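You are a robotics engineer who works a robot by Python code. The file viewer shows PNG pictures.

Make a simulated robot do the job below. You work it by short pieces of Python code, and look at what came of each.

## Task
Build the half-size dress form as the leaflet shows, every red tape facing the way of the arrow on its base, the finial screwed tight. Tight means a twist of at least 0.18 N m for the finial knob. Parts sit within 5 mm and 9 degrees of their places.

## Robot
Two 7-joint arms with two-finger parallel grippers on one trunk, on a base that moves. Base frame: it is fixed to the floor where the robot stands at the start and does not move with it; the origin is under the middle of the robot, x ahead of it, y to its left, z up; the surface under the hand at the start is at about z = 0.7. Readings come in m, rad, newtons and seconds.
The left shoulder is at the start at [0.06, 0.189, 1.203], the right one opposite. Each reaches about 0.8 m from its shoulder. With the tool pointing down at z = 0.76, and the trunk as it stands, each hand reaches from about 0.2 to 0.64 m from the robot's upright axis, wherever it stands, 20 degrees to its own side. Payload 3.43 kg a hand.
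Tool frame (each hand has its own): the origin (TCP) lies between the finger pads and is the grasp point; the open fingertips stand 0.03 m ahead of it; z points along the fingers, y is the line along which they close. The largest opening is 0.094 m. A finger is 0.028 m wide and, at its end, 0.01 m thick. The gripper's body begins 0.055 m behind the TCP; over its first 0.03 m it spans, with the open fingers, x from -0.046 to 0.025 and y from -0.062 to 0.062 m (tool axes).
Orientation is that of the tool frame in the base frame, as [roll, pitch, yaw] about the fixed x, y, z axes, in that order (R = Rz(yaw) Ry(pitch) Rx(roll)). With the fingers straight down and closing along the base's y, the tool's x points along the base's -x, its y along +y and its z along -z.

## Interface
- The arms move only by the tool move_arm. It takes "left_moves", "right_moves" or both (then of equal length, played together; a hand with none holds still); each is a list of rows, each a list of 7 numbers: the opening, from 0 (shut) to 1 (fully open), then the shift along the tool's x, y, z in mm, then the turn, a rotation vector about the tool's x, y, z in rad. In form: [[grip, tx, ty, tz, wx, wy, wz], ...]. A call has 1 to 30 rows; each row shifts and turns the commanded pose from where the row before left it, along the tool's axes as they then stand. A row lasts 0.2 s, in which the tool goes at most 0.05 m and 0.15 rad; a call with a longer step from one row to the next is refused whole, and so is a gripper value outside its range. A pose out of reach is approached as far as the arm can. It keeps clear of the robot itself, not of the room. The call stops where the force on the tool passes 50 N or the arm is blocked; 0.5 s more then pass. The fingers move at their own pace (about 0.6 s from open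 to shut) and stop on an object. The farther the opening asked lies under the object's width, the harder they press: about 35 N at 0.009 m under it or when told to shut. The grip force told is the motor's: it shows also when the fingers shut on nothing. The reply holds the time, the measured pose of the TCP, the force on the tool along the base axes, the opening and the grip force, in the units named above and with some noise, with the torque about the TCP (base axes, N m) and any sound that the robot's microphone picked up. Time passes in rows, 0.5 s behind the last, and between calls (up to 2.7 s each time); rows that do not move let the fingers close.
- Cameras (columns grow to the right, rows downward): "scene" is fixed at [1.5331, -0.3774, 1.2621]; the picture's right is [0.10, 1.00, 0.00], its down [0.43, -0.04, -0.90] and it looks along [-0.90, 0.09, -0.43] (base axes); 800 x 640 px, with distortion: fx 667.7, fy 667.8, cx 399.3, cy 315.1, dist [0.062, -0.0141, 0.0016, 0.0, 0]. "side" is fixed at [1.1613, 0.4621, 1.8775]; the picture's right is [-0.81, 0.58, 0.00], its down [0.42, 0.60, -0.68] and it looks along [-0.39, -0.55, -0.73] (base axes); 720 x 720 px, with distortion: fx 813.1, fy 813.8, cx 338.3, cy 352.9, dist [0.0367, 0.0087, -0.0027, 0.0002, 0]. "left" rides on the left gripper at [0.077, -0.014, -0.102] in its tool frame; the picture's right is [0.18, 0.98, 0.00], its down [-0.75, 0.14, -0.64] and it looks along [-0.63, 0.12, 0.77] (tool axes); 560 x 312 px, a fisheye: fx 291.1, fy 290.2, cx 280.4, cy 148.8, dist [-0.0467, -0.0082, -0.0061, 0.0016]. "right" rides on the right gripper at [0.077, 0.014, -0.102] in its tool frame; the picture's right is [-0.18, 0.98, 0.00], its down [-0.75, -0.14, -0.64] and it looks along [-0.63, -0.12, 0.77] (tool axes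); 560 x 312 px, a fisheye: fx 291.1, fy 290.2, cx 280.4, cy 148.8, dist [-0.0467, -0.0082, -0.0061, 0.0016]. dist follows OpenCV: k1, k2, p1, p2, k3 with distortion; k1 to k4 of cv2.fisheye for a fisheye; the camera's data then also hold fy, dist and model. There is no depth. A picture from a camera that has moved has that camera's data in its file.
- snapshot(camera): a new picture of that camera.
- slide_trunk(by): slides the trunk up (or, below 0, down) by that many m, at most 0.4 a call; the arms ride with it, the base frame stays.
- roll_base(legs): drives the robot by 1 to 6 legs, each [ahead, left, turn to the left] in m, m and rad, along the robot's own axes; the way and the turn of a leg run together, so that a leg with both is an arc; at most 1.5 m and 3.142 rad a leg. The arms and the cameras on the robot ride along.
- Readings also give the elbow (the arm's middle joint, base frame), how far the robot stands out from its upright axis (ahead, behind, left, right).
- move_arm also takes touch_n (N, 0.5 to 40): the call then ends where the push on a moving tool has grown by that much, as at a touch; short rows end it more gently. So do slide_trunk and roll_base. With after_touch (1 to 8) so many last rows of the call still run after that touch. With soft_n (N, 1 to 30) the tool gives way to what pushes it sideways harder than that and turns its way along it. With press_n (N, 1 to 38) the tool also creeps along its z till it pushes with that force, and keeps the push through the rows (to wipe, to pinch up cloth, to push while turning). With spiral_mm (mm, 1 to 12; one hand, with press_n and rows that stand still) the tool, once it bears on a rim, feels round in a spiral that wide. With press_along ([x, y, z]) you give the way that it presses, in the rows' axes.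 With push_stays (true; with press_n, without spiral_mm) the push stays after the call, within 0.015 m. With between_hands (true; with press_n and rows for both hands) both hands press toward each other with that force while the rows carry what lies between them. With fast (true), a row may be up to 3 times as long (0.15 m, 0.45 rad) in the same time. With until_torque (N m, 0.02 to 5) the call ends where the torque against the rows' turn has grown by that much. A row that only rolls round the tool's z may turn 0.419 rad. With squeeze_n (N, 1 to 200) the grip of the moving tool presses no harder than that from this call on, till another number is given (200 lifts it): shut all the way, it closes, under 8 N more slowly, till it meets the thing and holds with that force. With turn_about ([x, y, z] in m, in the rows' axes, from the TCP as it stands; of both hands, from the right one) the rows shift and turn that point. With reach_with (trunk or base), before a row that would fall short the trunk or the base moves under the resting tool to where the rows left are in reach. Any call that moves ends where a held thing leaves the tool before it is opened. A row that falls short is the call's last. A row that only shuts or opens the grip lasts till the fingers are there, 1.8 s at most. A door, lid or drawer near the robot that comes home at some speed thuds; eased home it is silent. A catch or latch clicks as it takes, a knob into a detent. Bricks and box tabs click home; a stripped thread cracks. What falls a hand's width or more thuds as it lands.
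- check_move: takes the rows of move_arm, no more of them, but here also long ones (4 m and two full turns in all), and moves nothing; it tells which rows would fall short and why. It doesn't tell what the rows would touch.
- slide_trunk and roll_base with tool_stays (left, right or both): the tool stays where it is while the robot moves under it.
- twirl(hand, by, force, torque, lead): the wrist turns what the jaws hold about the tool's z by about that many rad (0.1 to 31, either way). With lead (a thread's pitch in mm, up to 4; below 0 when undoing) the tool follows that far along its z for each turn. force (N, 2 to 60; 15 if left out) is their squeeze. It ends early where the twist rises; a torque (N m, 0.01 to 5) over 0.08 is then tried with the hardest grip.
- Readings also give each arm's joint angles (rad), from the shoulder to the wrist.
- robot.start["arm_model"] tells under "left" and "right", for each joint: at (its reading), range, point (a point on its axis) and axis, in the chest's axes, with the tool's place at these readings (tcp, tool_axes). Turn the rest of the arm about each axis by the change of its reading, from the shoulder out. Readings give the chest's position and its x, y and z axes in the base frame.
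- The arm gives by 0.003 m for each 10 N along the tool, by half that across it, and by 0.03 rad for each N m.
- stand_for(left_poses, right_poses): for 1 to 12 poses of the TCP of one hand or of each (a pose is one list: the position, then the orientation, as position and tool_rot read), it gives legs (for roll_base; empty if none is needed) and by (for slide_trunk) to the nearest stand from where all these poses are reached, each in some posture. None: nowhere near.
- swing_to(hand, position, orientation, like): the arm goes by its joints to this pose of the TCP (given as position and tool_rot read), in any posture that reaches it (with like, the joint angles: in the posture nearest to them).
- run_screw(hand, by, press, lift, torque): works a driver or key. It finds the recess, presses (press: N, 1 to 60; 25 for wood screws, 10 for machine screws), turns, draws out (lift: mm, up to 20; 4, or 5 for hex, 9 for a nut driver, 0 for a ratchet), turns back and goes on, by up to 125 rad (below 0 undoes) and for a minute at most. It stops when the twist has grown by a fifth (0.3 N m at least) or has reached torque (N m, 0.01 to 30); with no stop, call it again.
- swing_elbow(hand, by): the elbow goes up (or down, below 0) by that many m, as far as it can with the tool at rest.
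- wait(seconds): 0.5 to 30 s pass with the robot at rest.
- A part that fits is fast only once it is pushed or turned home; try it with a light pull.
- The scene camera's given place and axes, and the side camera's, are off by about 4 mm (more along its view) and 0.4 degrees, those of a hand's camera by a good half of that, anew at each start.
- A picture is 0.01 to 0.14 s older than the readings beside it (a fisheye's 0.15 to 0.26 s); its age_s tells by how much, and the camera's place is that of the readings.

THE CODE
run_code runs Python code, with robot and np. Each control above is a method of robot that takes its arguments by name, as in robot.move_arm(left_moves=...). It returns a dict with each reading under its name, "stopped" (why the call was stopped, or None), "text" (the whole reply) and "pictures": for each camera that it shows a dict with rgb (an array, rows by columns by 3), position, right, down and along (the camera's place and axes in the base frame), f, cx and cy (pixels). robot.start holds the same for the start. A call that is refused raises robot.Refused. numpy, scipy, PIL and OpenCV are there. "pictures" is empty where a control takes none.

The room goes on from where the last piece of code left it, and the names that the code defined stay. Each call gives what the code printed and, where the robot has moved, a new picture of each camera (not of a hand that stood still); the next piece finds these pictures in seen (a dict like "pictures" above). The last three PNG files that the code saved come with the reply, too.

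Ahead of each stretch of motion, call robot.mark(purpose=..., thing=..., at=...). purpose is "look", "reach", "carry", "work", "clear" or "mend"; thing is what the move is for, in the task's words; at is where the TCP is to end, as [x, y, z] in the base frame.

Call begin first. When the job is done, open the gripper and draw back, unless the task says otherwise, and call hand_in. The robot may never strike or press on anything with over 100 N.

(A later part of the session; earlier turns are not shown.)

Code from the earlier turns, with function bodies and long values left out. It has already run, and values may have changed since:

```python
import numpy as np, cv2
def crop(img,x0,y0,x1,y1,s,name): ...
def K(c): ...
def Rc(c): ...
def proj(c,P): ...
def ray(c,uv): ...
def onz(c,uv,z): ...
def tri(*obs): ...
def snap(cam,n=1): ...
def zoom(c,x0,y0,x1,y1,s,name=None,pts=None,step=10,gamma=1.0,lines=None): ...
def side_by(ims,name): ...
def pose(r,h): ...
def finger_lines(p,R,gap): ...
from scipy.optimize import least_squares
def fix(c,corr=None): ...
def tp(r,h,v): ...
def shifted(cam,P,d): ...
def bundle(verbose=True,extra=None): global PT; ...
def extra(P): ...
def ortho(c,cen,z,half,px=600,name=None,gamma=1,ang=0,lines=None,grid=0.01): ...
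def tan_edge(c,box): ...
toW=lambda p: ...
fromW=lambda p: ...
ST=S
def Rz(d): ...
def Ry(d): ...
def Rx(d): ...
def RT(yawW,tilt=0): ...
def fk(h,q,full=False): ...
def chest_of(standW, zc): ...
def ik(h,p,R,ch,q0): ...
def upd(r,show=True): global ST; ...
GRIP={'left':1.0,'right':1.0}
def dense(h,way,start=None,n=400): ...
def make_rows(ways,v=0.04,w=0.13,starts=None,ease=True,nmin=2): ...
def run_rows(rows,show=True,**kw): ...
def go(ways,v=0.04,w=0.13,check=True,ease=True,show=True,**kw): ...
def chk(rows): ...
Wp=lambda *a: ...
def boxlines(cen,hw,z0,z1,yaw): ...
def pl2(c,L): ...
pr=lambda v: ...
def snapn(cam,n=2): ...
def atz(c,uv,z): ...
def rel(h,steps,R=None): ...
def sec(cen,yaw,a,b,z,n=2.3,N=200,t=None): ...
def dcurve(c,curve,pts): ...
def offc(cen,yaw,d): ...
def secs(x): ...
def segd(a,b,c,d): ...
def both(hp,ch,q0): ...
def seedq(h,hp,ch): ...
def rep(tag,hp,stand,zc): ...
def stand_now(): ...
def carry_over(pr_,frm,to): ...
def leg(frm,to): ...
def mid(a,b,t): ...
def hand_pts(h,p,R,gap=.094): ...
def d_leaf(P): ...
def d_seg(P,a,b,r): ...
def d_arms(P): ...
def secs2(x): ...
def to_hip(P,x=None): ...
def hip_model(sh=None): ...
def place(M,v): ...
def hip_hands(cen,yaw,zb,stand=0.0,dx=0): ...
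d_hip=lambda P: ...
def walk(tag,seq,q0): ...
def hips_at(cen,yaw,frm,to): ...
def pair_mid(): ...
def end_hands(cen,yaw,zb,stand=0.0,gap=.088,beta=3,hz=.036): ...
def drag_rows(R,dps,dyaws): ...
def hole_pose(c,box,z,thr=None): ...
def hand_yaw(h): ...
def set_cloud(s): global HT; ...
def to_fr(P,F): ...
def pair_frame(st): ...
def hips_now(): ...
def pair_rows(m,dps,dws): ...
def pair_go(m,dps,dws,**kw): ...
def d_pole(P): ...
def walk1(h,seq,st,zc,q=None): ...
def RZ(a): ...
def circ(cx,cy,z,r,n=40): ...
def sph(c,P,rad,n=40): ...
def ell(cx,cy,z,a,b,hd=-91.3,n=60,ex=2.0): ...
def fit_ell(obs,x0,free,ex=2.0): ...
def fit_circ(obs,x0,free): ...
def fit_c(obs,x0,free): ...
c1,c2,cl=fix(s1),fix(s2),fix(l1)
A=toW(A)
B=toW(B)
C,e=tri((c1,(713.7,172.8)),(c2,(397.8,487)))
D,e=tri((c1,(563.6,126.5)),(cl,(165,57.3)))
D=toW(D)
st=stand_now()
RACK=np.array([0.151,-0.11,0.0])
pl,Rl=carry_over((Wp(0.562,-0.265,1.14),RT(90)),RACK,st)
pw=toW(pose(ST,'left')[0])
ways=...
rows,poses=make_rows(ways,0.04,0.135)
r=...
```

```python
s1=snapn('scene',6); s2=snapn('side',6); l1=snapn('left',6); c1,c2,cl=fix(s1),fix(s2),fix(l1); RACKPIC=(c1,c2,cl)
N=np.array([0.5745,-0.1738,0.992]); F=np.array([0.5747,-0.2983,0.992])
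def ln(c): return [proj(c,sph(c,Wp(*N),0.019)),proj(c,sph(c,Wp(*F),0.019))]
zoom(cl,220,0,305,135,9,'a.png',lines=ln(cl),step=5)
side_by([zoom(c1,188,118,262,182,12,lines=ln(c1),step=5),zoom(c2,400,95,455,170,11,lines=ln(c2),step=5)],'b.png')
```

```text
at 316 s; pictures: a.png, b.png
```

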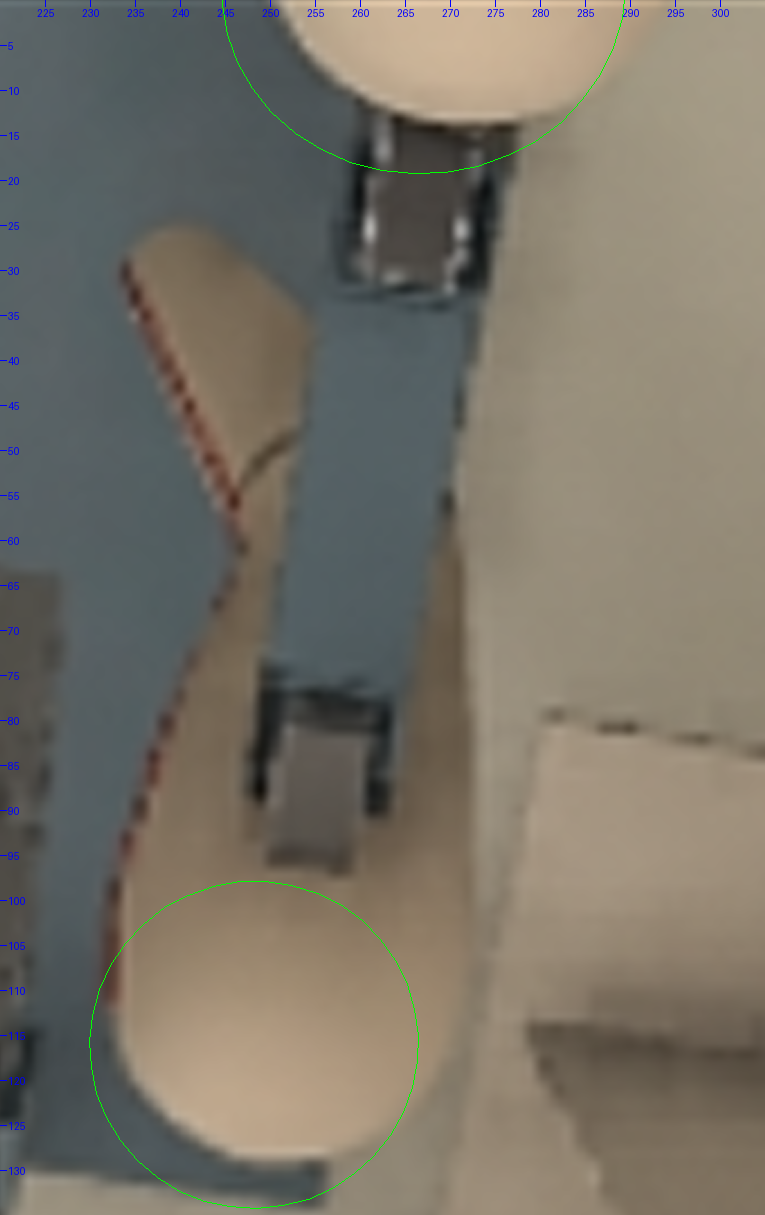

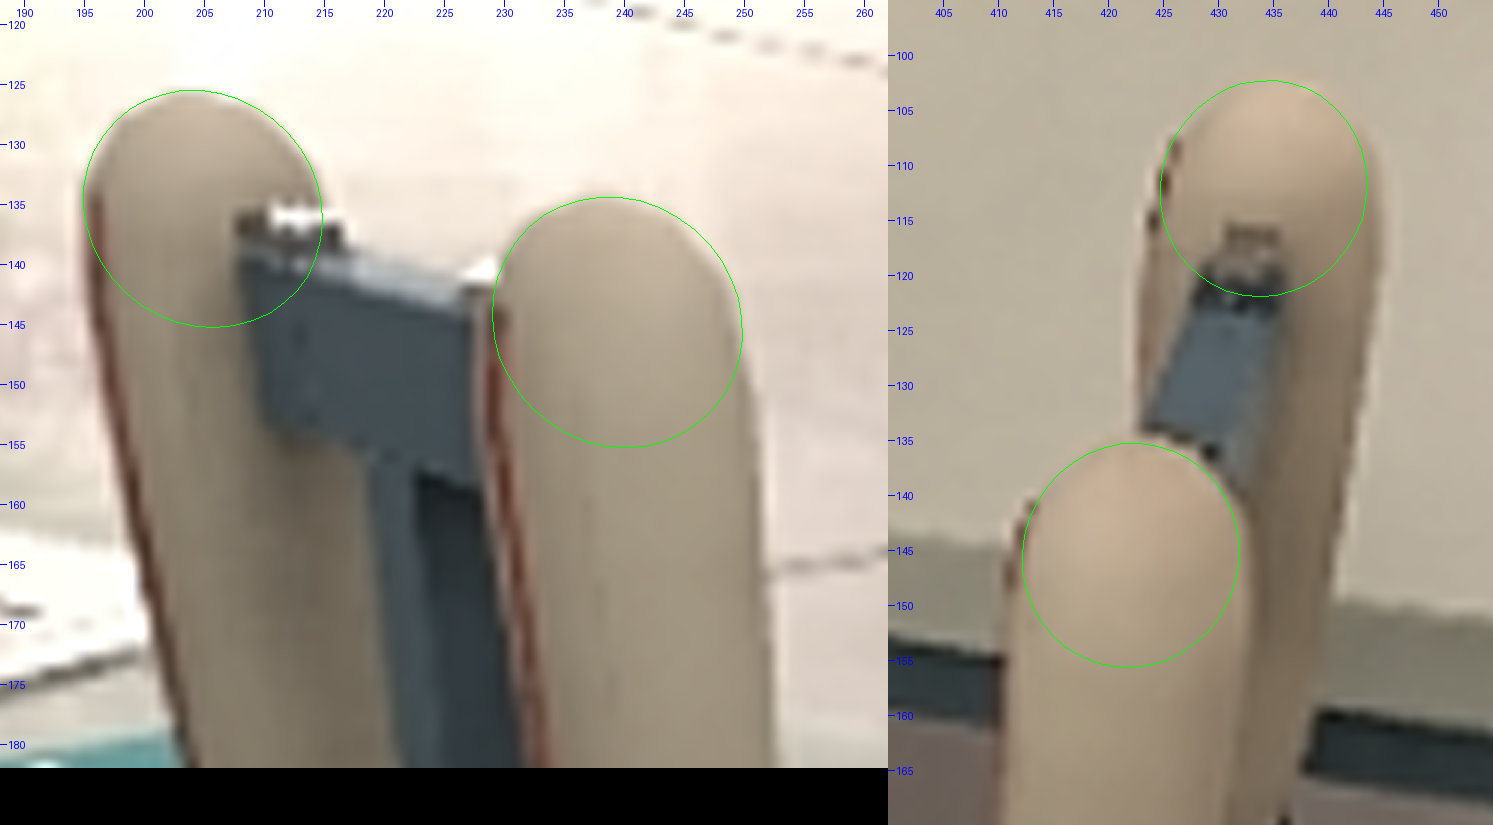

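```python
for z in (0.9935,):
    print('far hook',toW(onz(cl,[(261.5,14),(272.8,15),(260,30.5),(271,31.7)],z)))
    print('near hook',toW(onz(cl,[(251.7,80.5),(260.8,81.3),(249.7,94.5),(259,95.7)],z)))
print('bar',toW(onz(cl,[(256.5,32),(273.3,34),(249,73),(264.8,75)],0.988)))
def fit_sph(obs,x0,free):
    x0=np.array(x0,float)
    def res(v):
        x=x0.copy(); x[free]=v; P=Wp(*x[:3]); out=[]
        for c,uv in obs:
            d=ray(c,uv); w=P-c['position']; out+=list(np.linalg.norm(np.cross(d,w),axis=1)-x[3])
        return np.array(out)*1000
    o=least_squares(res,x0[free],x_scale=0.001); x=x0.copy(); x[free]=o.x; return x,o.fun.round(1)
No=[(cl,[(232.8,113),(235.5,120.5),(241,126),(249,129),(257,128.3),(264,124),(269,117.5)])]
Fo=[(cl,[(251,1),(255,7),(261,11.3),(270,13.6),(280,13),(286,9.5)])]
print(fit_sph(No,[*N,0.019],[0,1])); print(fit_sph(Fo,[*F,0.019],[0,1]))
print(fit_sph(No,[*N,0.019],[0,1,3])); print(fit_sph(Fo,[*F,0.019],[0,1,3]))
No2=[(c1,[(230,139.5),(233,136),(238,134.6),(244,136),(248.5,140.5),(250,146)]),(c2,[(411.7,144),(414.5,138.5),(418,136),(422,135),(427,136.3),(431.3,140),(433,145)])]
Fo2=[(c1,[(195,133),(197.5,128.3),(203,125.7),(209,127),(213.5,131.5)]),(c2,[(424.8,110),(427.5,105.3),(434.5,102.2),(440.5,103.7),(444.3,109)])]
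print(fit_sph(No2,[*N,0.019],[0,1,2,3])); print(fit_sph(Fo2,[*F,0.019],[0,1,2,3]))
print(fit_sph(No+No2,[*N,0.019],[0,1,2,3])); print(fit_sph(Fo+Fo2,[*F,0.019],[0,1,2,3]))
```

```text
far hook [[ 0.577  -0.2835  0.9935]
 [ 0.5673 -0.2842  0.9935]
 [ 0.5758 -0.2679  0.9935]
 [ 0.5661 -0.2683  0.9935]]
near hook [[ 0.5761 -0.2164  0.9935]
 [ 0.5674 -0.217   0.9935]
 [ 0.5761 -0.2006  0.9935]
 [ 0.5668 -0.2008  0.9935]]
bar [[ 0.5788 -0.2643  0.988 ]
 [ 0.5636 -0.2647  0.988 ]
 [ 0.5799 -0.2214  0.988 ]
 [ 0.5645 -0.2217  0.988 ]]
(array([ 0.572 , -0.1809,  0.992 ,  0.019 ]), array([ 0.2,  0.1, -0.1, -0.1,  0. , -0.1,  0.4]))
(array([ 0.5713, -0.3039,  0.992 ,  0.019 ]), array([ 0.1,  0.1, -0.1, -0.3,  0.3, -0. ]))
(array([ 0.572 , -0.1815,  0.992 ,  0.0194]), array([-0. ,  0. , -0. ,  0.1,  0.1, -0.2,  0.1]))
(array([ 0.5712, -0.3044,  0.992 ,  0.0194]), array([-0. ,  0.1,  0. , -0.2,  0.3, -0.1]))
(array([ 0.5744, -0.1755,  0.9899,  0.0204]), array([-0.8,  0.1,  0.1,  0.2, -0.1, -0.5,  0.3,  0.3,  0.1,  0.1, -0.3,  0.1,  0.5]))
(array([ 0.574 , -0.3004,  0.99  ,  0.0202]), array([-0.8, -0.3,  0.2, -0. , -0.5,  0.5,  0.4, -0.1,  0.3,  0.4]))
(array([ 0.5732, -0.1791,  0.9886,  0.0202]), array([-1.7, -1.5, -1.2, -0.6, -0.1,  0. ,  0.6, -0.8,  0.5,  0.9,  1.4,  1.2,  0.6,  2.2,  1.5,  0.7, -0.1, -1.3, -1.4, -1.1]))
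(array([ 0.5728, -0.3037,  0.9895,  0.0197]), array([-1.6, -1.2, -0.8, -0.4,  0.8,  0.8, -0.9, -0.2,  0.6,  0.7,  0.5,  2.4,  1.5, -0.5, -0.9, -1. ]))
at 316 s; pictures: none, as the robot has not moved
```

```python
robot.mark(purpose='reach',thing='left arm of the form',at=Wp(0.5715,-0.304,1.007).tolist())
r=go({'left':[(Wp(0.569,-0.298,1.09),RT(90),0.65),(Wp(0.5715,-0.304,1.05),RT(90),0.65)]},v=0.03)
l1=snapn('left',5); s1=snapn('scene',4); s2=snapn('side',4); cl,c1,c2=fix(l1),fix(s1),fix(s2)
N=np.array([0.572,-0.181,0.99]); F=np.array([0.5713,-0.304,0.99])
p,R=pose(ST,'left')
side_by([zoom(cl,220,20,340,190,6,lines=[proj(cl,sph(cl,Wp(*F),0.02))],step=10),zoom(c2,400,60,470,160,9,lines=[proj(c2,l) for l in finger_lines(p,R,r['left_finger_gap'])] if False else None)],'a.png')
```

```text
stopped: None
  | left joints allow a turn about the tool's z of: [5.411, -0.524]
left W [ 0.5708 -0.3028  1.049 ] z [-0.002 -0.004 -1.   ] x [-0.001 -1.     0.004] F [-0.2  1.2  0.4] T [-0.01  0.03  0.03] gap 0.0614 gf 0.0 q [-0.812, 1.1, 0.269, 0.981, 0.003, 0.785, 2.386]
right W [ 0.4977 -0.5252  1.2007] z [-0.    -0.005 -1.   ] x [-0.495  0.869 -0.004] F [0.  0.5 0.3] T [0.   0.   0.01] gap 0.0655 gf 0.0 q [0.66, 0.232, 0.501, 1.744, -0.007, 0.66, 0.393]
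stand W [ 0.1512 -0.1105] -0.39 chest z 1.3513 t 317.6
at 318 s; pictures: scene, left, side, a.png
```

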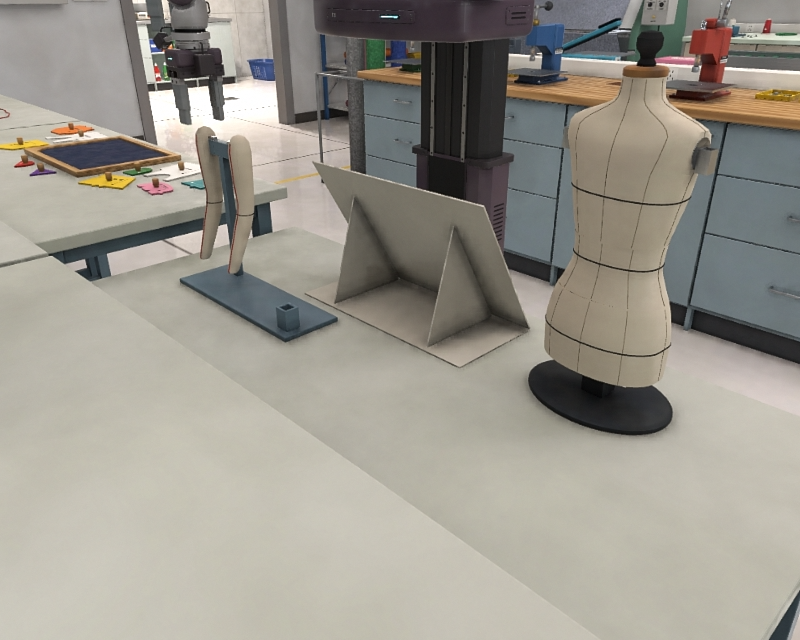

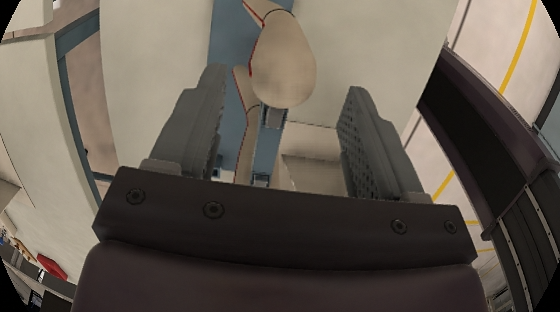

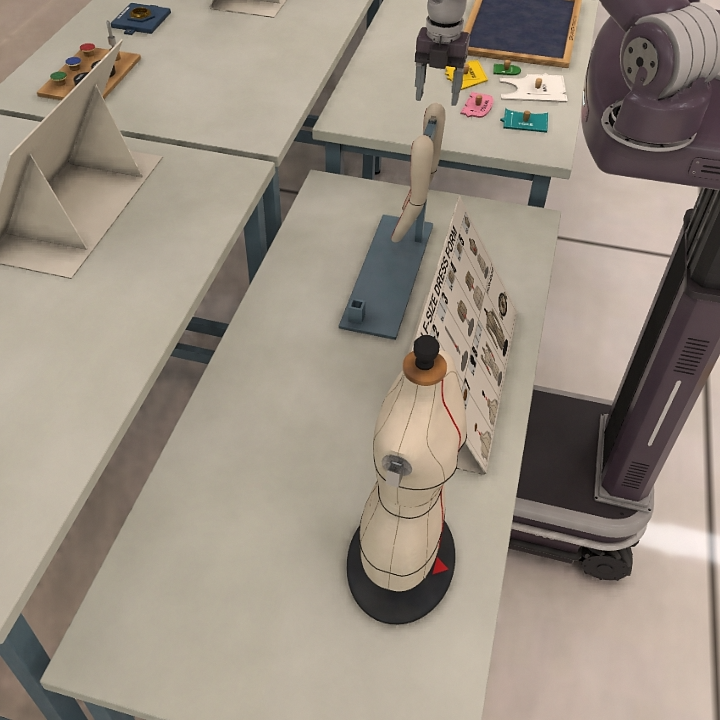

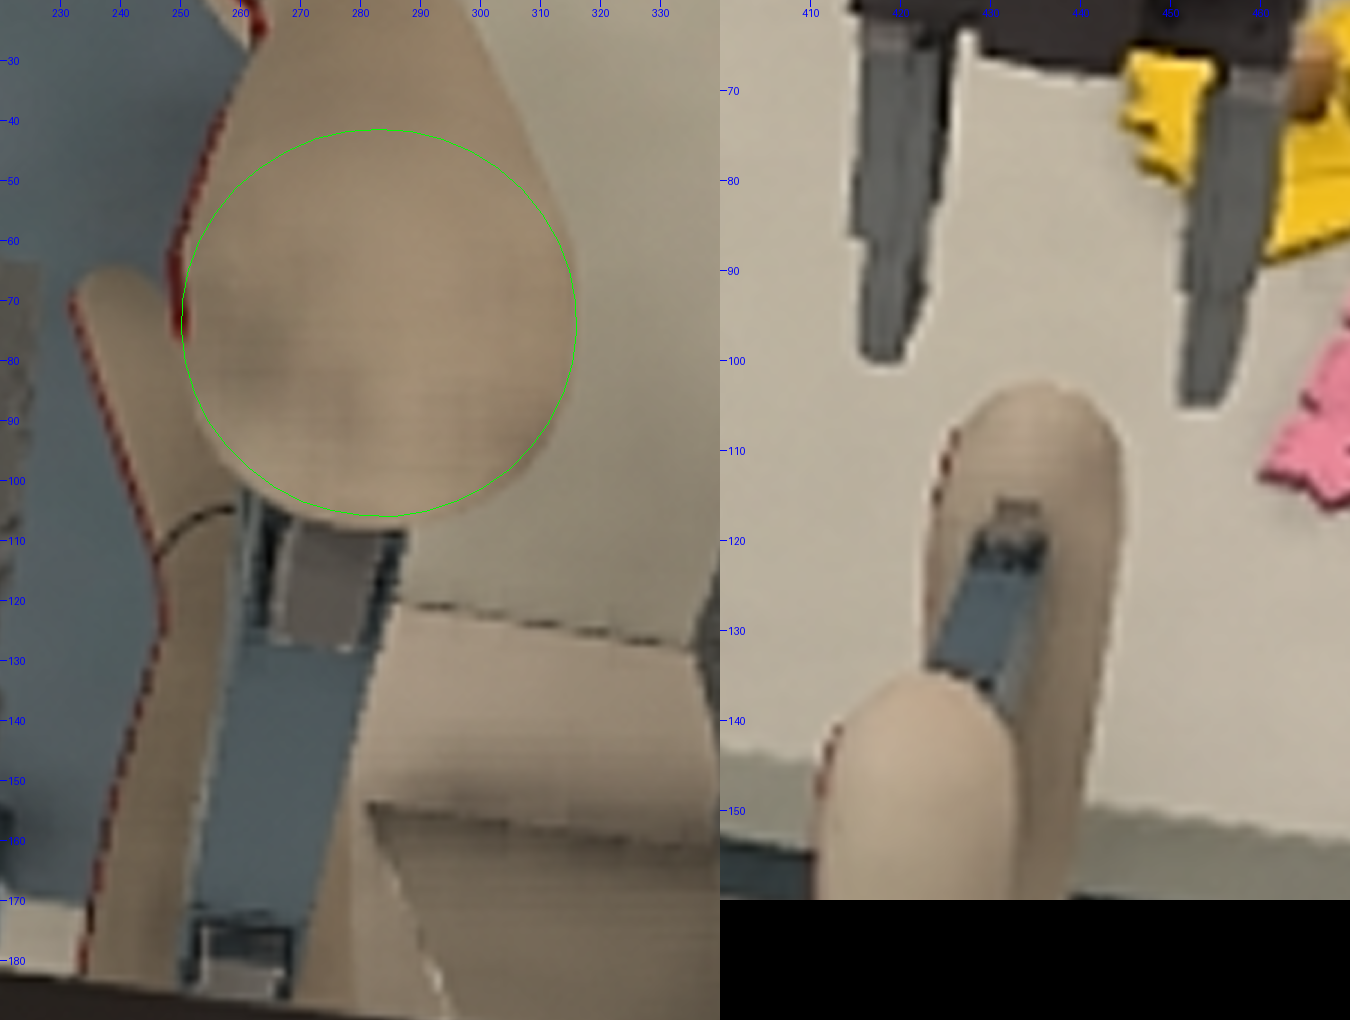

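```python
cl0=RACKPIC[2]
HK=[]
for a,b in (((260,30.5),(265.2,127.0)),((271,31.7),(279.8,128.6))):
    p_,e=tri((cl0,a),(cl,b)); HK.append(toW(p_)); print(toW(p_),e)
Fo3=[(cl,[(251,85),(255,95),(263,102.7),(273,107),(284,108),(295,106),(305,100),(313,90),(316.5,78)])]
xF,f=fit_sph(Fo+Fo3,[*F,0.02],[0,1,2,3]); print(xF,f)
xF,f=fit_sph(Fo3,[F[0],F[1],0.991,0.02],[0,1]); print(xF,f)
print(toW(onz(cl,[(265.2,127.0),(279.8,128.6),(268.3,107),(283.3,109.5)],0.9935)))
print('near end',toW(onz(cl,[(253.5,179.5),(266.3,181)],0.9935)))
print('bar',toW(onz(cl,[(260,105),(287.5,109),(249.5,172),(270,174)],0.988)))
```

```text
[ 0.5761 -0.27    1.0007] [0.0004, 0.0004]
[ 0.5666 -0.2703  1.0005] [0.0004, 0.0004]
[ 0.5717 -0.3055  0.9963  0.0195] [-0.6 -0.3 -0.1 -0.1  0.5  0.1  0.1  0.6  0.4  0.  -0.3 -0.2 -0.2 -0.1  0.1]
[ 0.5713 -0.3028  0.991   0.02  ] [-0.   0.4  0.3 -0.1 -0.3 -0.1 -0.1  0.2  0.5]
[[ 0.5759 -0.2648  0.9935]
 [ 0.5661 -0.2652  0.9935]
 [ 0.5764 -0.2807  0.9935]
 [ 0.5667 -0.2806  0.9935]]
near end [[ 0.5772 -0.2132  0.9935]
 [ 0.5671 -0.2134  0.9935]]
bar [[ 0.5817 -0.2779  0.988 ]
 [ 0.5633 -0.2781  0.988 ]
 [ 0.581  -0.2153  0.988 ]
 [ 0.5647 -0.2162  0.988 ]]
at 318 s; pictures: none, as the robot has not moved
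```

```python
p,R=pose(ST,'left'); FL=finger_lines(p,R,ST['left_finger_gap'])
side_by([zoom(c1,165,85,245,165,11,lines=[proj(c1,l) for l in FL]+[proj(c1,sph(c1,Wp(0.5713,-0.3028,0.991),0.02))],step=5),zoom(c2,405,70,470,150,11,lines=[proj(c2,l) for l in FL]+[proj(c2,sph(c2,Wp(0.5713,-0.3028,0.991),0.02))],step=5)],'a.png')
```

```text
at 318 s; pictures: a.png
```

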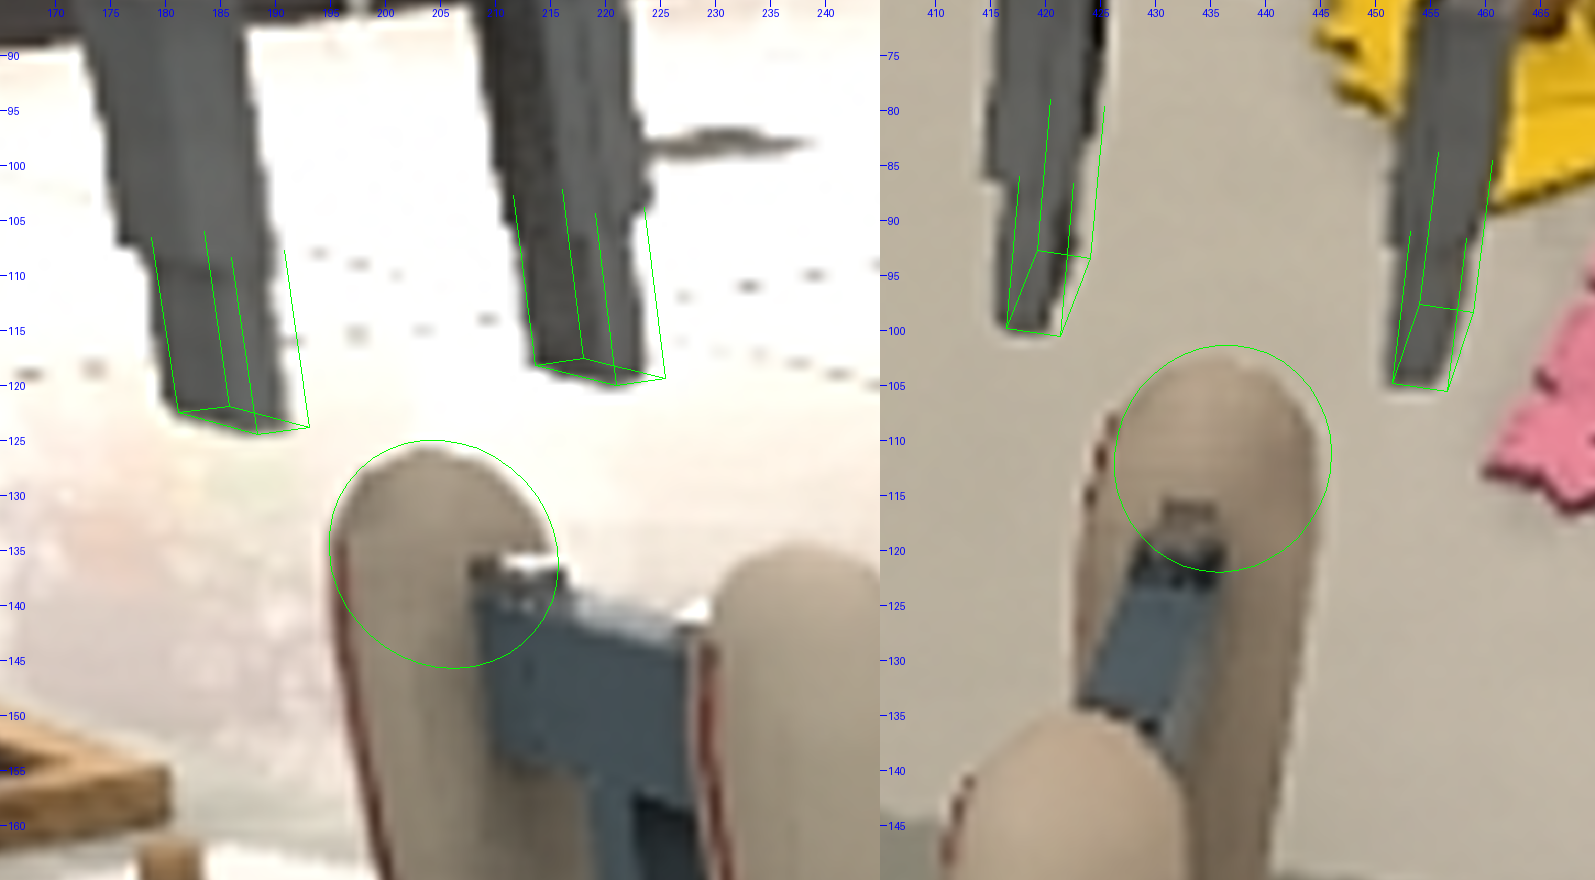

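```python
r=go({'left':[(Wp(0.5714,-0.3032,1.025),RT(90),0.6),(Wp(0.5714,-0.3032,1.007),RT(90),0.55)]},v=0.012,touch_n=4)
if not r['stopped']:
    r=run_rows({'left':rel('left',[((0,0,0),0.49),((0,0,0),0.44),((0,0,0),0.38),((0,0,0),0.25),((0,0,0),0.0)])})
PG_L=pose(ST,'left')
l2=snapn('left',4); cl2=fix(l2); s1=snapn('scene',4)
side_by([zoom(cl2,220,20,350,200,5),zoom(s1,165,85,265,185,9)],'a.png')
```

```text
stopped: None
  | left joints allow a turn about the tool's z of: [5.411, -0.524]
left W [ 0.571  -0.3032  1.0069] z [ 0.001  0.008 -1.   ] x [-0.    -1.    -0.008] F [0.2 0.4 0. ] T [0.   0.   0.01] gap 0.0524 gf 0.0 q [-0.813, 1.229, 0.253, 0.892, -0.009, 0.771, 2.398]
right W [ 0.4976 -0.5251  1.2007] z [-0.    -0.005 -1.   ] x [-0.495  0.869 -0.004] F [0.3 0.5 1. ] T [ 0.03  0.02 -0.03] gap 0.0655 gf 0.0 q [0.66, 0.232, 0.501, 1.744, -0.007, 0.66, 0.393]
stand W [ 0.1512 -0.1105] -0.39 chest z 1.3513 t 319.8
stopped: None
  | left joints allow a turn about the tool's z of: [5.411, -0.524]
left W [ 0.5706 -0.3029  1.0071] z [-0.004  0.006 -1.   ] x [ 0.003 -1.    -0.006] F [-1.9  0.7 -0.2] T [0.05 0.03 0.07] gap 0.0416 gf 34.6 q [-0.812, 1.229, 0.255, 0.892, -0.002, 0.771, 2.391]
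right W [ 0.4975 -0.525   1.2008] z [-0.001 -0.004 -1.   ] x [-0.496  0.868 -0.003] F [-0.1 -0.1  0.1] T [0.03 0.01 0.01] gap 0.0655 gf 0.1 q [0.66, 0.234, 0.501, 1.744, -0.007, 0.66, 0.393]
stand W [ 0.1511 -0.1105] -0.39 chest z 1.3513 t 321.2
at 321 s; pictures: scene, left, side, a.png
```

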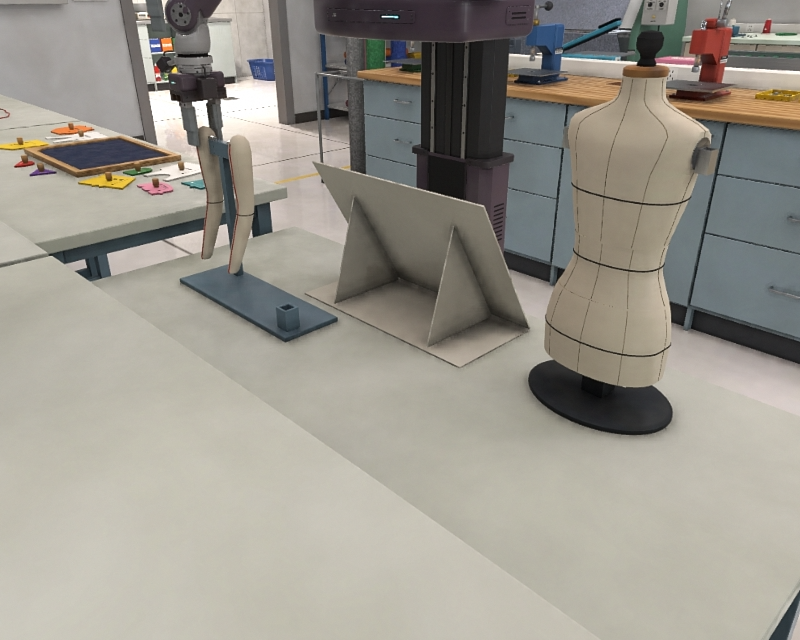

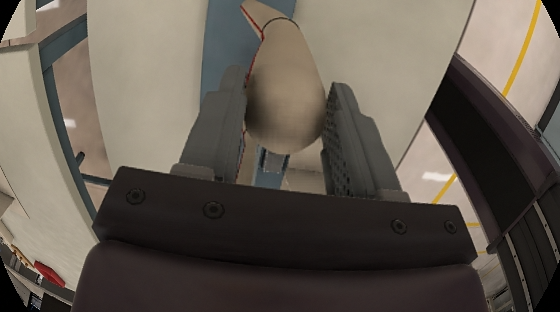

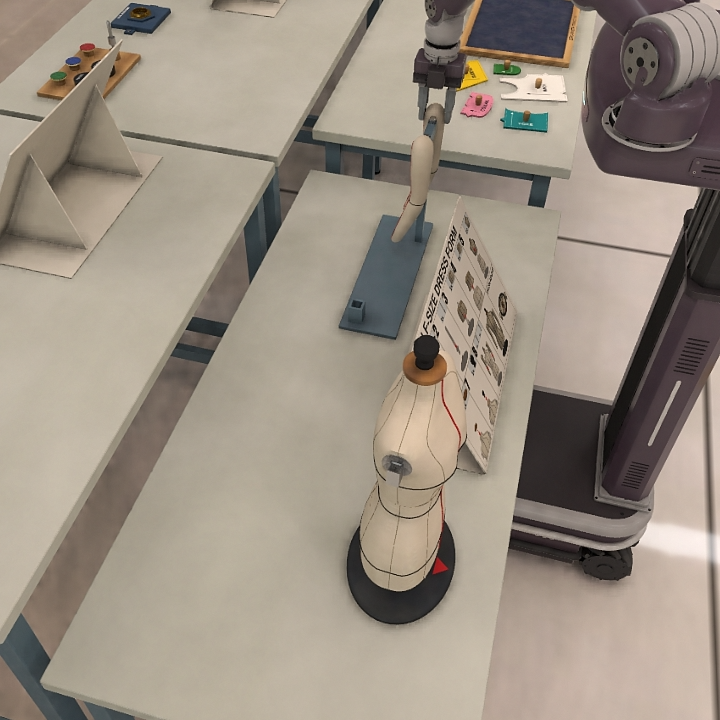

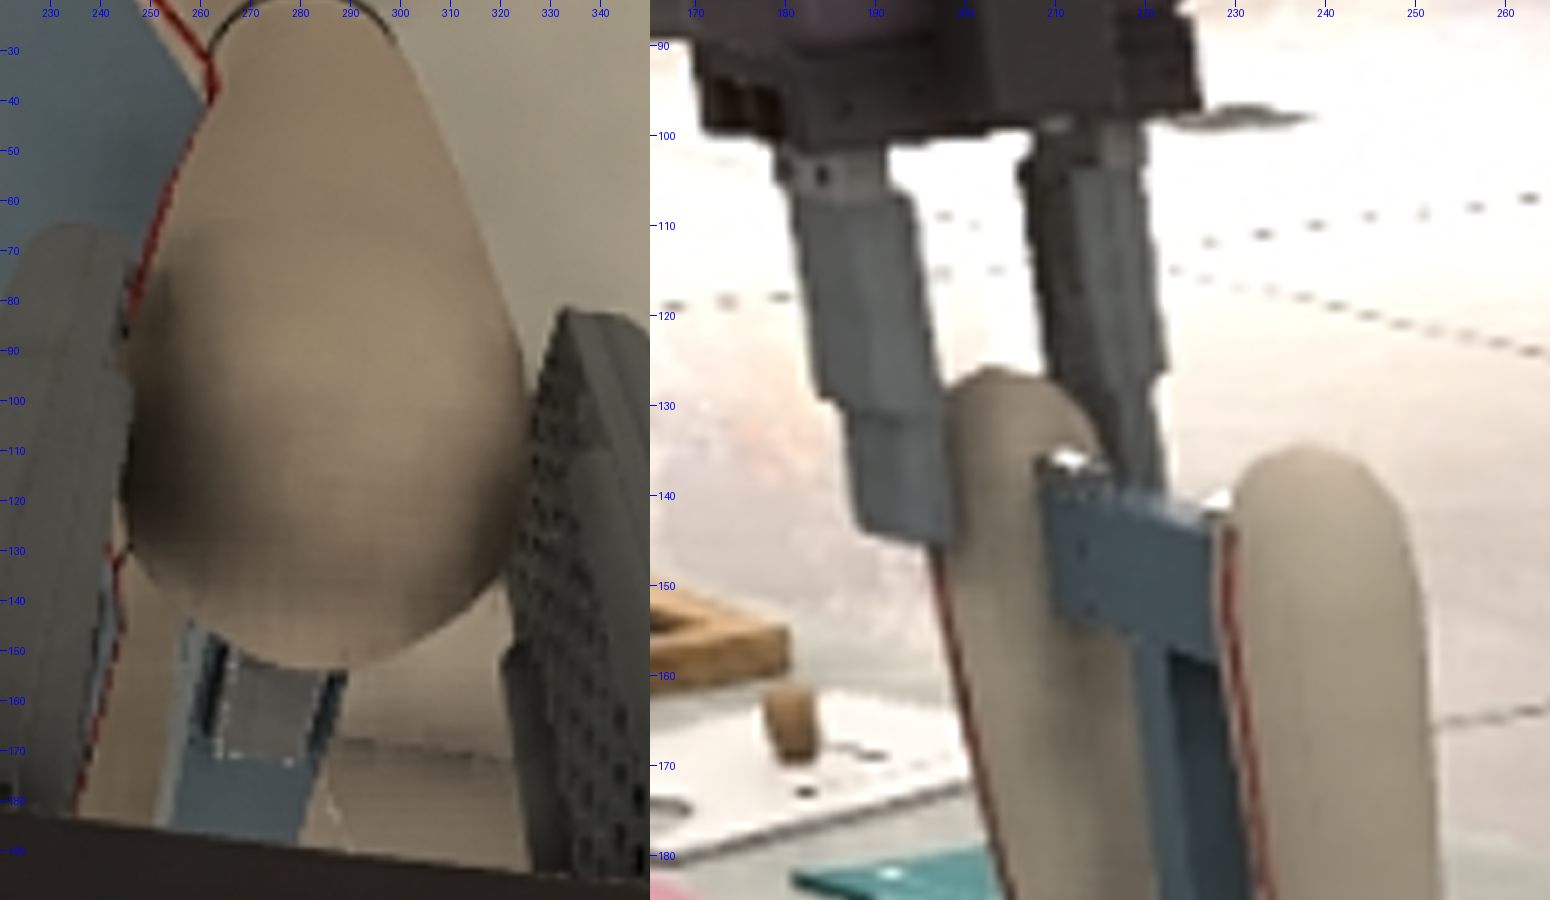

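```python
st=stand_now(); pw=toW(pose(ST,'left')[0])
wl=[(Wp(0.597,-0.303,1.075),RT(90),0),(Wp(0.625,-0.275,1.09),RT(88),0),(Wp(0.647,-0.22,1.10),RT(82),0),(Wp(0.652,-0.12,1.115),RT(55),0),(Wp(0.648,0.0,1.135),RT(-5),0),(Wp(0.64,0.09,1.148),RT(-65),0),(Wp(0.635,0.125,1.15),RT(-95),0)]
p0,R0=pose(ST,'right')
wr=[(p0,R0,0.7),(p0+fromW([0.002,0.005,0]),R0,0.7),(p0+fromW([0.008,0.025,-0.003]),RT(-62),0.7),(Wp(0.525,-0.42,1.18),RT(-70),0.68),(Wp(0.555,-0.30,1.14),RT(-82),0.65),(Wp(0.569,-0.205,1.09),RT(-89),0.65),(Wp(0.572,-0.180,1.05),RT(-90),0.65)]
q=walk1('left',[(Wp(pw[0],pw[1],1.055),RT(90))]+[(a,b) for a,b,_ in wl],st,1.351,np.array(ST['left_joint angles']))
q=walk1('right',[(a,b) for a,b,_ in wr],st,1.351,np.array(ST['right_joint angles']))
p,R=PG_L
print('hook end',toW(onz(cl2,[(263,171),(279.5,173)],0.9935)))
print('bar',toW(onz(cl2,[(256.5,150),(289.5,155),(251.5,183),(279,186)],0.988)))
```

```text
left [ 0.571 -0.303  1.055] [-0.81  1.11  0.26  0.96  0.    0.81  2.39] 0.0000 0.000 elbow [ 0.42 -0.14  1.42]
left [ 0.597 -0.303  1.075] [-0.77  1.16  0.19  0.88  0.    0.92  2.35] 0.0000 0.000 elbow [ 0.43 -0.14  1.42]
left [ 0.625 -0.275  1.09 ] [-0.7   1.13  0.18  0.89  0.    0.94  2.24] 0.0000 0.000 elbow [ 0.44 -0.12  1.43]
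left [ 0.647 -0.22   1.1  ] [-0.59  1.03  0.23  1.   -0.    0.89  2.03] 0.0000 0.000 elbow [ 0.46 -0.09  1.45]
left [ 0.652 -0.12   1.115] [-0.42  0.81  0.34  1.24 -0.    0.75  1.38] 0.0000 0.000 elbow [ 0.46 -0.03  1.49]
left [ 0.648 -0.     1.135] [-0.17  0.64  0.4   1.43 -0.    0.67  0.09] 0.0000 0.000 elbow [0.46 0.04 1.53]
left [0.64  0.09  1.148] [ 0.03  0.57  0.41  1.5  -0.    0.66 -1.16] 0.0000 0.000 elbow [0.45 0.09 1.55]
left [0.635 0.125 1.15 ] [ 0.11  0.55  0.42  1.51 -0.    0.66 -1.76] 0.0000 0.000 elbow [0.44 0.1  1.55]
right [ 0.497 -0.525  1.201] [ 0.66  0.25  0.5   1.73 -0.01  0.66  0.39] 0.0000 0.000 elbow [ 0.34 -0.4   1.6 ]
right [ 0.499 -0.52   1.201] [ 0.64  0.25  0.5   1.73 -0.01  0.66  0.41] 0.0000 0.000 elbow [ 0.35 -0.4   1.6 ]
right [ 0.505 -0.5    1.198] [0.59 0.24 0.51 1.76 0.   0.64 0.49] 0.0000 0.000 elbow [ 0.35 -0.39  1.6 ]
right [ 0.525 -0.42   1.18 ] [0.36 0.21 0.56 1.82 0.   0.55 0.85] 0.0000 0.000 elbow [ 0.36 -0.36  1.6 ]
right [ 0.555 -0.3    1.14 ] [-0.    0.31  0.6   1.77  0.    0.46  1.42] 0.0000 0.000 elbow [ 0.4  -0.3   1.57]
right [ 0.569 -0.205  1.09 ] [-0.26  0.5   0.61  1.62  0.    0.41  1.8 ] 0.0000 0.000 elbow [ 0.43 -0.24  1.53]
right [ 0.572 -0.18   1.05 ] [-0.32  0.63  0.63  1.53  0.    0.36  1.88] 0.0000 0.000 elbow [ 0.45 -0.22  1.5 ]
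hook end [[ 0.5755 -0.2647  0.9935]
 [ 0.5663 -0.2649  0.9935]]
bar [[ 0.5809 -0.2746  0.988 ]
 [ 0.5624 -0.2744  0.988 ]
 [ 0.5803 -0.2477  0.988 ]
 [ 0.5633 -0.2482  0.988 ]]
at 321 s; pictures: none, as the robot has not moved
```

```python
robot.mark(purpose='carry',thing='left arm of the form',at=Wp(0.635,0.125,1.15).tolist())
r=run_rows({'left':rel('left',[((0.0004,0,0.003),0)]+[((0,0,0.005),0)]*9)},touch_n=8)
l3=snapn('left',4); cl3=fix(l3); s1=snapn('scene',6); s2=snapn('side',6); c1,c2=fix(s1),fix(s2)
side_by([zoom(cl3,235,110,325,200,8),zoom(s1,185,90,245,150,12,step=5),zoom(s2,412,75,457,135,12,step=5)],'a.png')
```

```text
stopped: None
  | left joints allow a turn about the tool's z of: [5.411, -0.524]
left W [ 0.5729 -0.3042  1.0539] z [-0.002  0.006 -1.   ] x [ 0.003 -1.    -0.006] F [-0.5  0.2 -0.8] T [ 0.01  0.01 -0.03] gap 0.0416 gf 34.9 q [-0.813, 1.1, 0.26, 0.97, -0.002, 0.813, 2.393]
right W [ 0.4977 -0.5252  1.2007] z [-0.    -0.005 -1.   ] x [-0.494  0.87  -0.004] F [-0.4  0.2 -0.3] T [-0.01 -0.01 -0.01] gap 0.0655 gf 0.0 q [0.66, 0.232, 0.501, 1.744, -0.007, 0.66, 0.393]
stand W [ 0.1512 -0.1105] -0.39 chest z 1.3513 t 323.7
at 324 s; pictures: scene, left, side, a.png
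```

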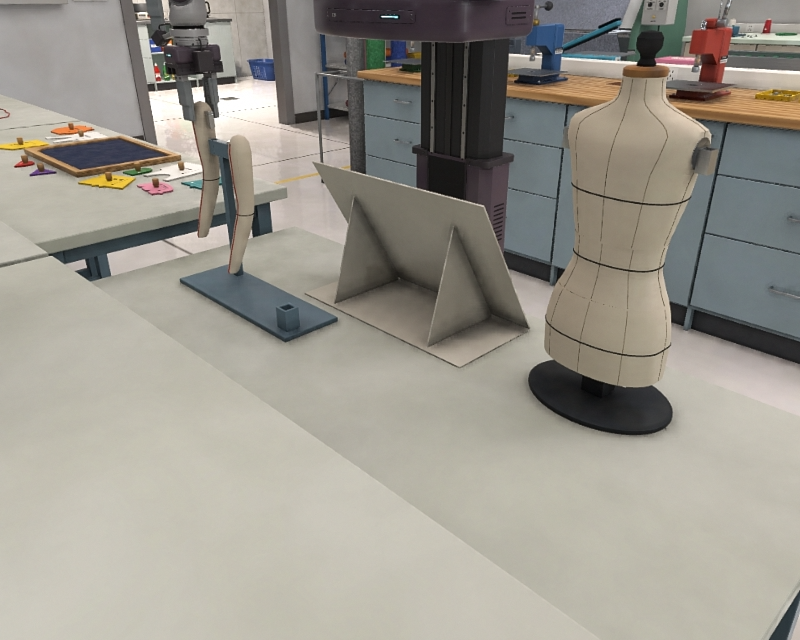

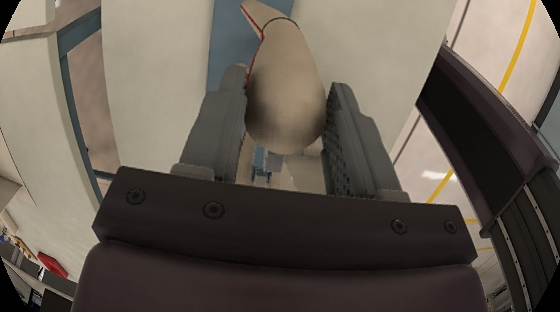

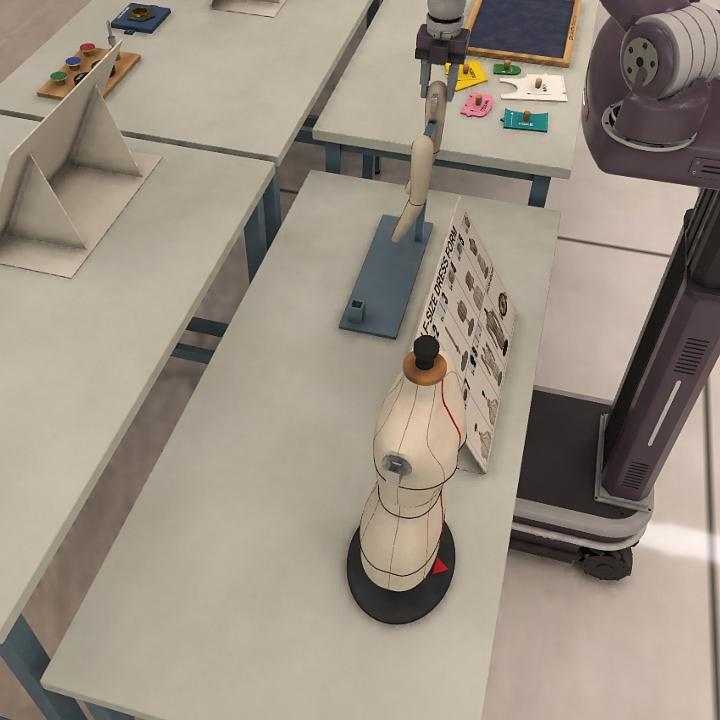

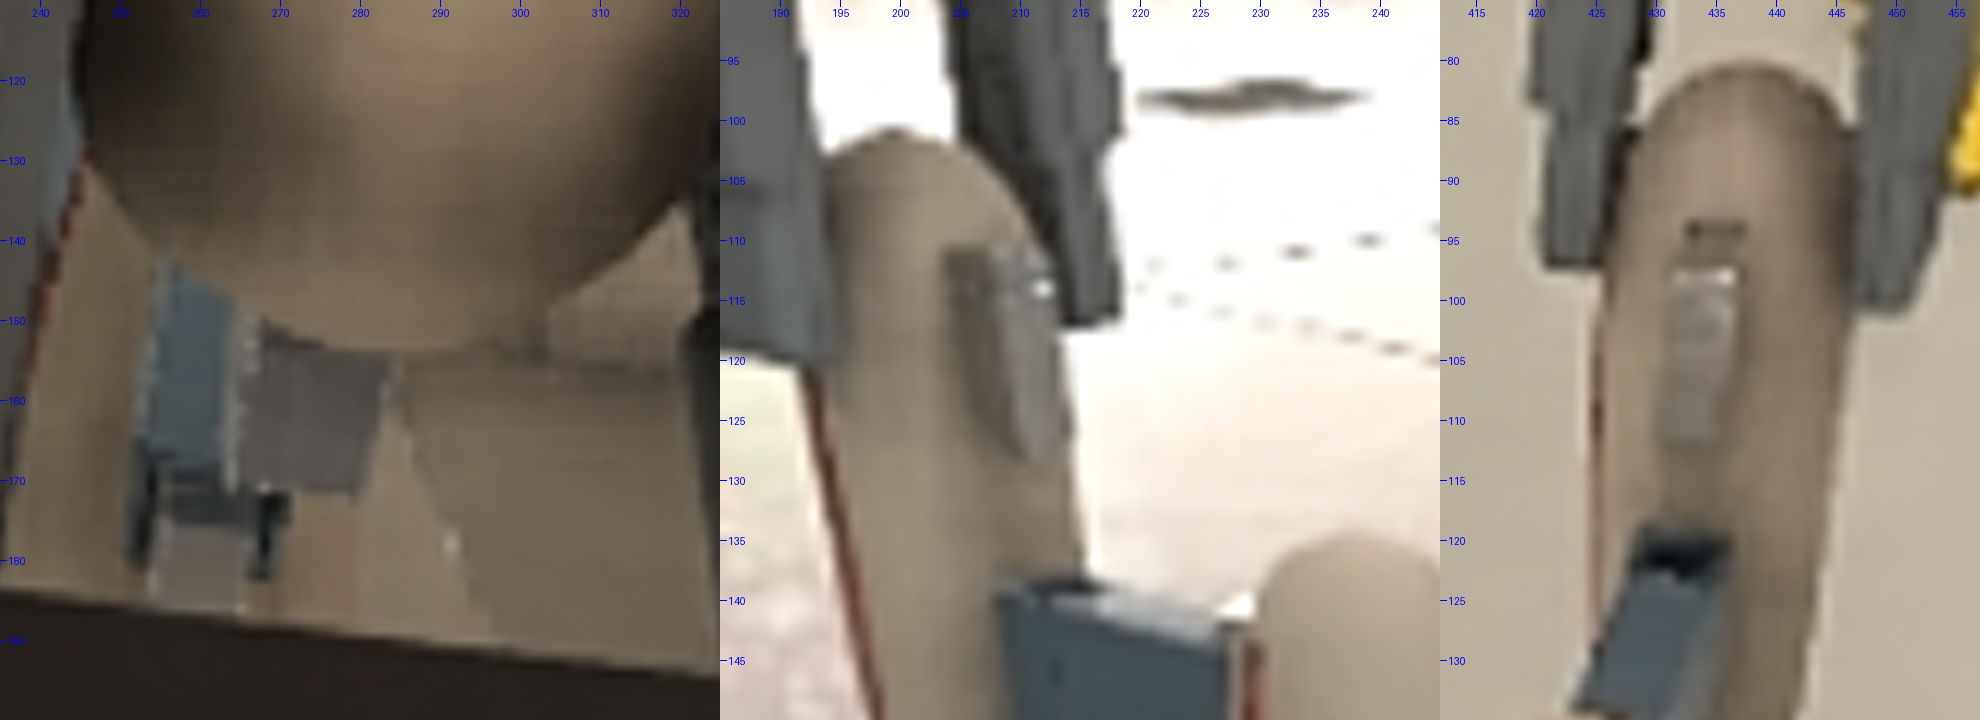

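```python
rows,poses=make_rows({'left':wl,'right':wr},0.028,0.12); print(len(rows['left']))
print(min(np.linalg.norm(a[0]-b[0]) for a,b in zip(poses['left'],poses['right'])))
r=run_rows(rows)
r1=snapn('right',5); cr=fix(r1)
N=np.array([0.572,-0.1755,0.991])
zoom(cr,220,20,340,190,6,'a.png',lines=[proj(cr,sph(cr,Wp(*N),0.02))],step=10)
```

```text
32
0.27220323432013915
stopped: None
  | left joints allow a turn about the tool's z of: [1.222, -4.712]
  | right joints allow a turn about the tool's z of: [1.047, -4.887]
left W [0.6334 0.1256 1.1492] z [ 0.002 -0.006 -1.   ] x [ 0.084  0.996 -0.006] F [-0.3 -0.7 -0.8] T [ 0.04 -0.03  0.  ] gap 0.0416 gf 34.6 q [0.117, 0.515, 0.459, 1.518, 0.01, 0.646, -1.772]
right W [ 0.5732 -0.1812  1.0522] z [-0.002 -0.    -1.   ] x [-0.002  1.     0.   ] F [ 0.3 -0.3  0.4] T [-0.03 -0.    0.02] gap 0.0621 gf 0.0 q [-0.319, 0.607, 0.637, 1.545, 0.002, 0.353, 1.881]
stand W [ 0.1512 -0.1105] -0.39 chest z 1.35 t 331.9
at 332 s; pictures: scene, right, left, side, a.png
```

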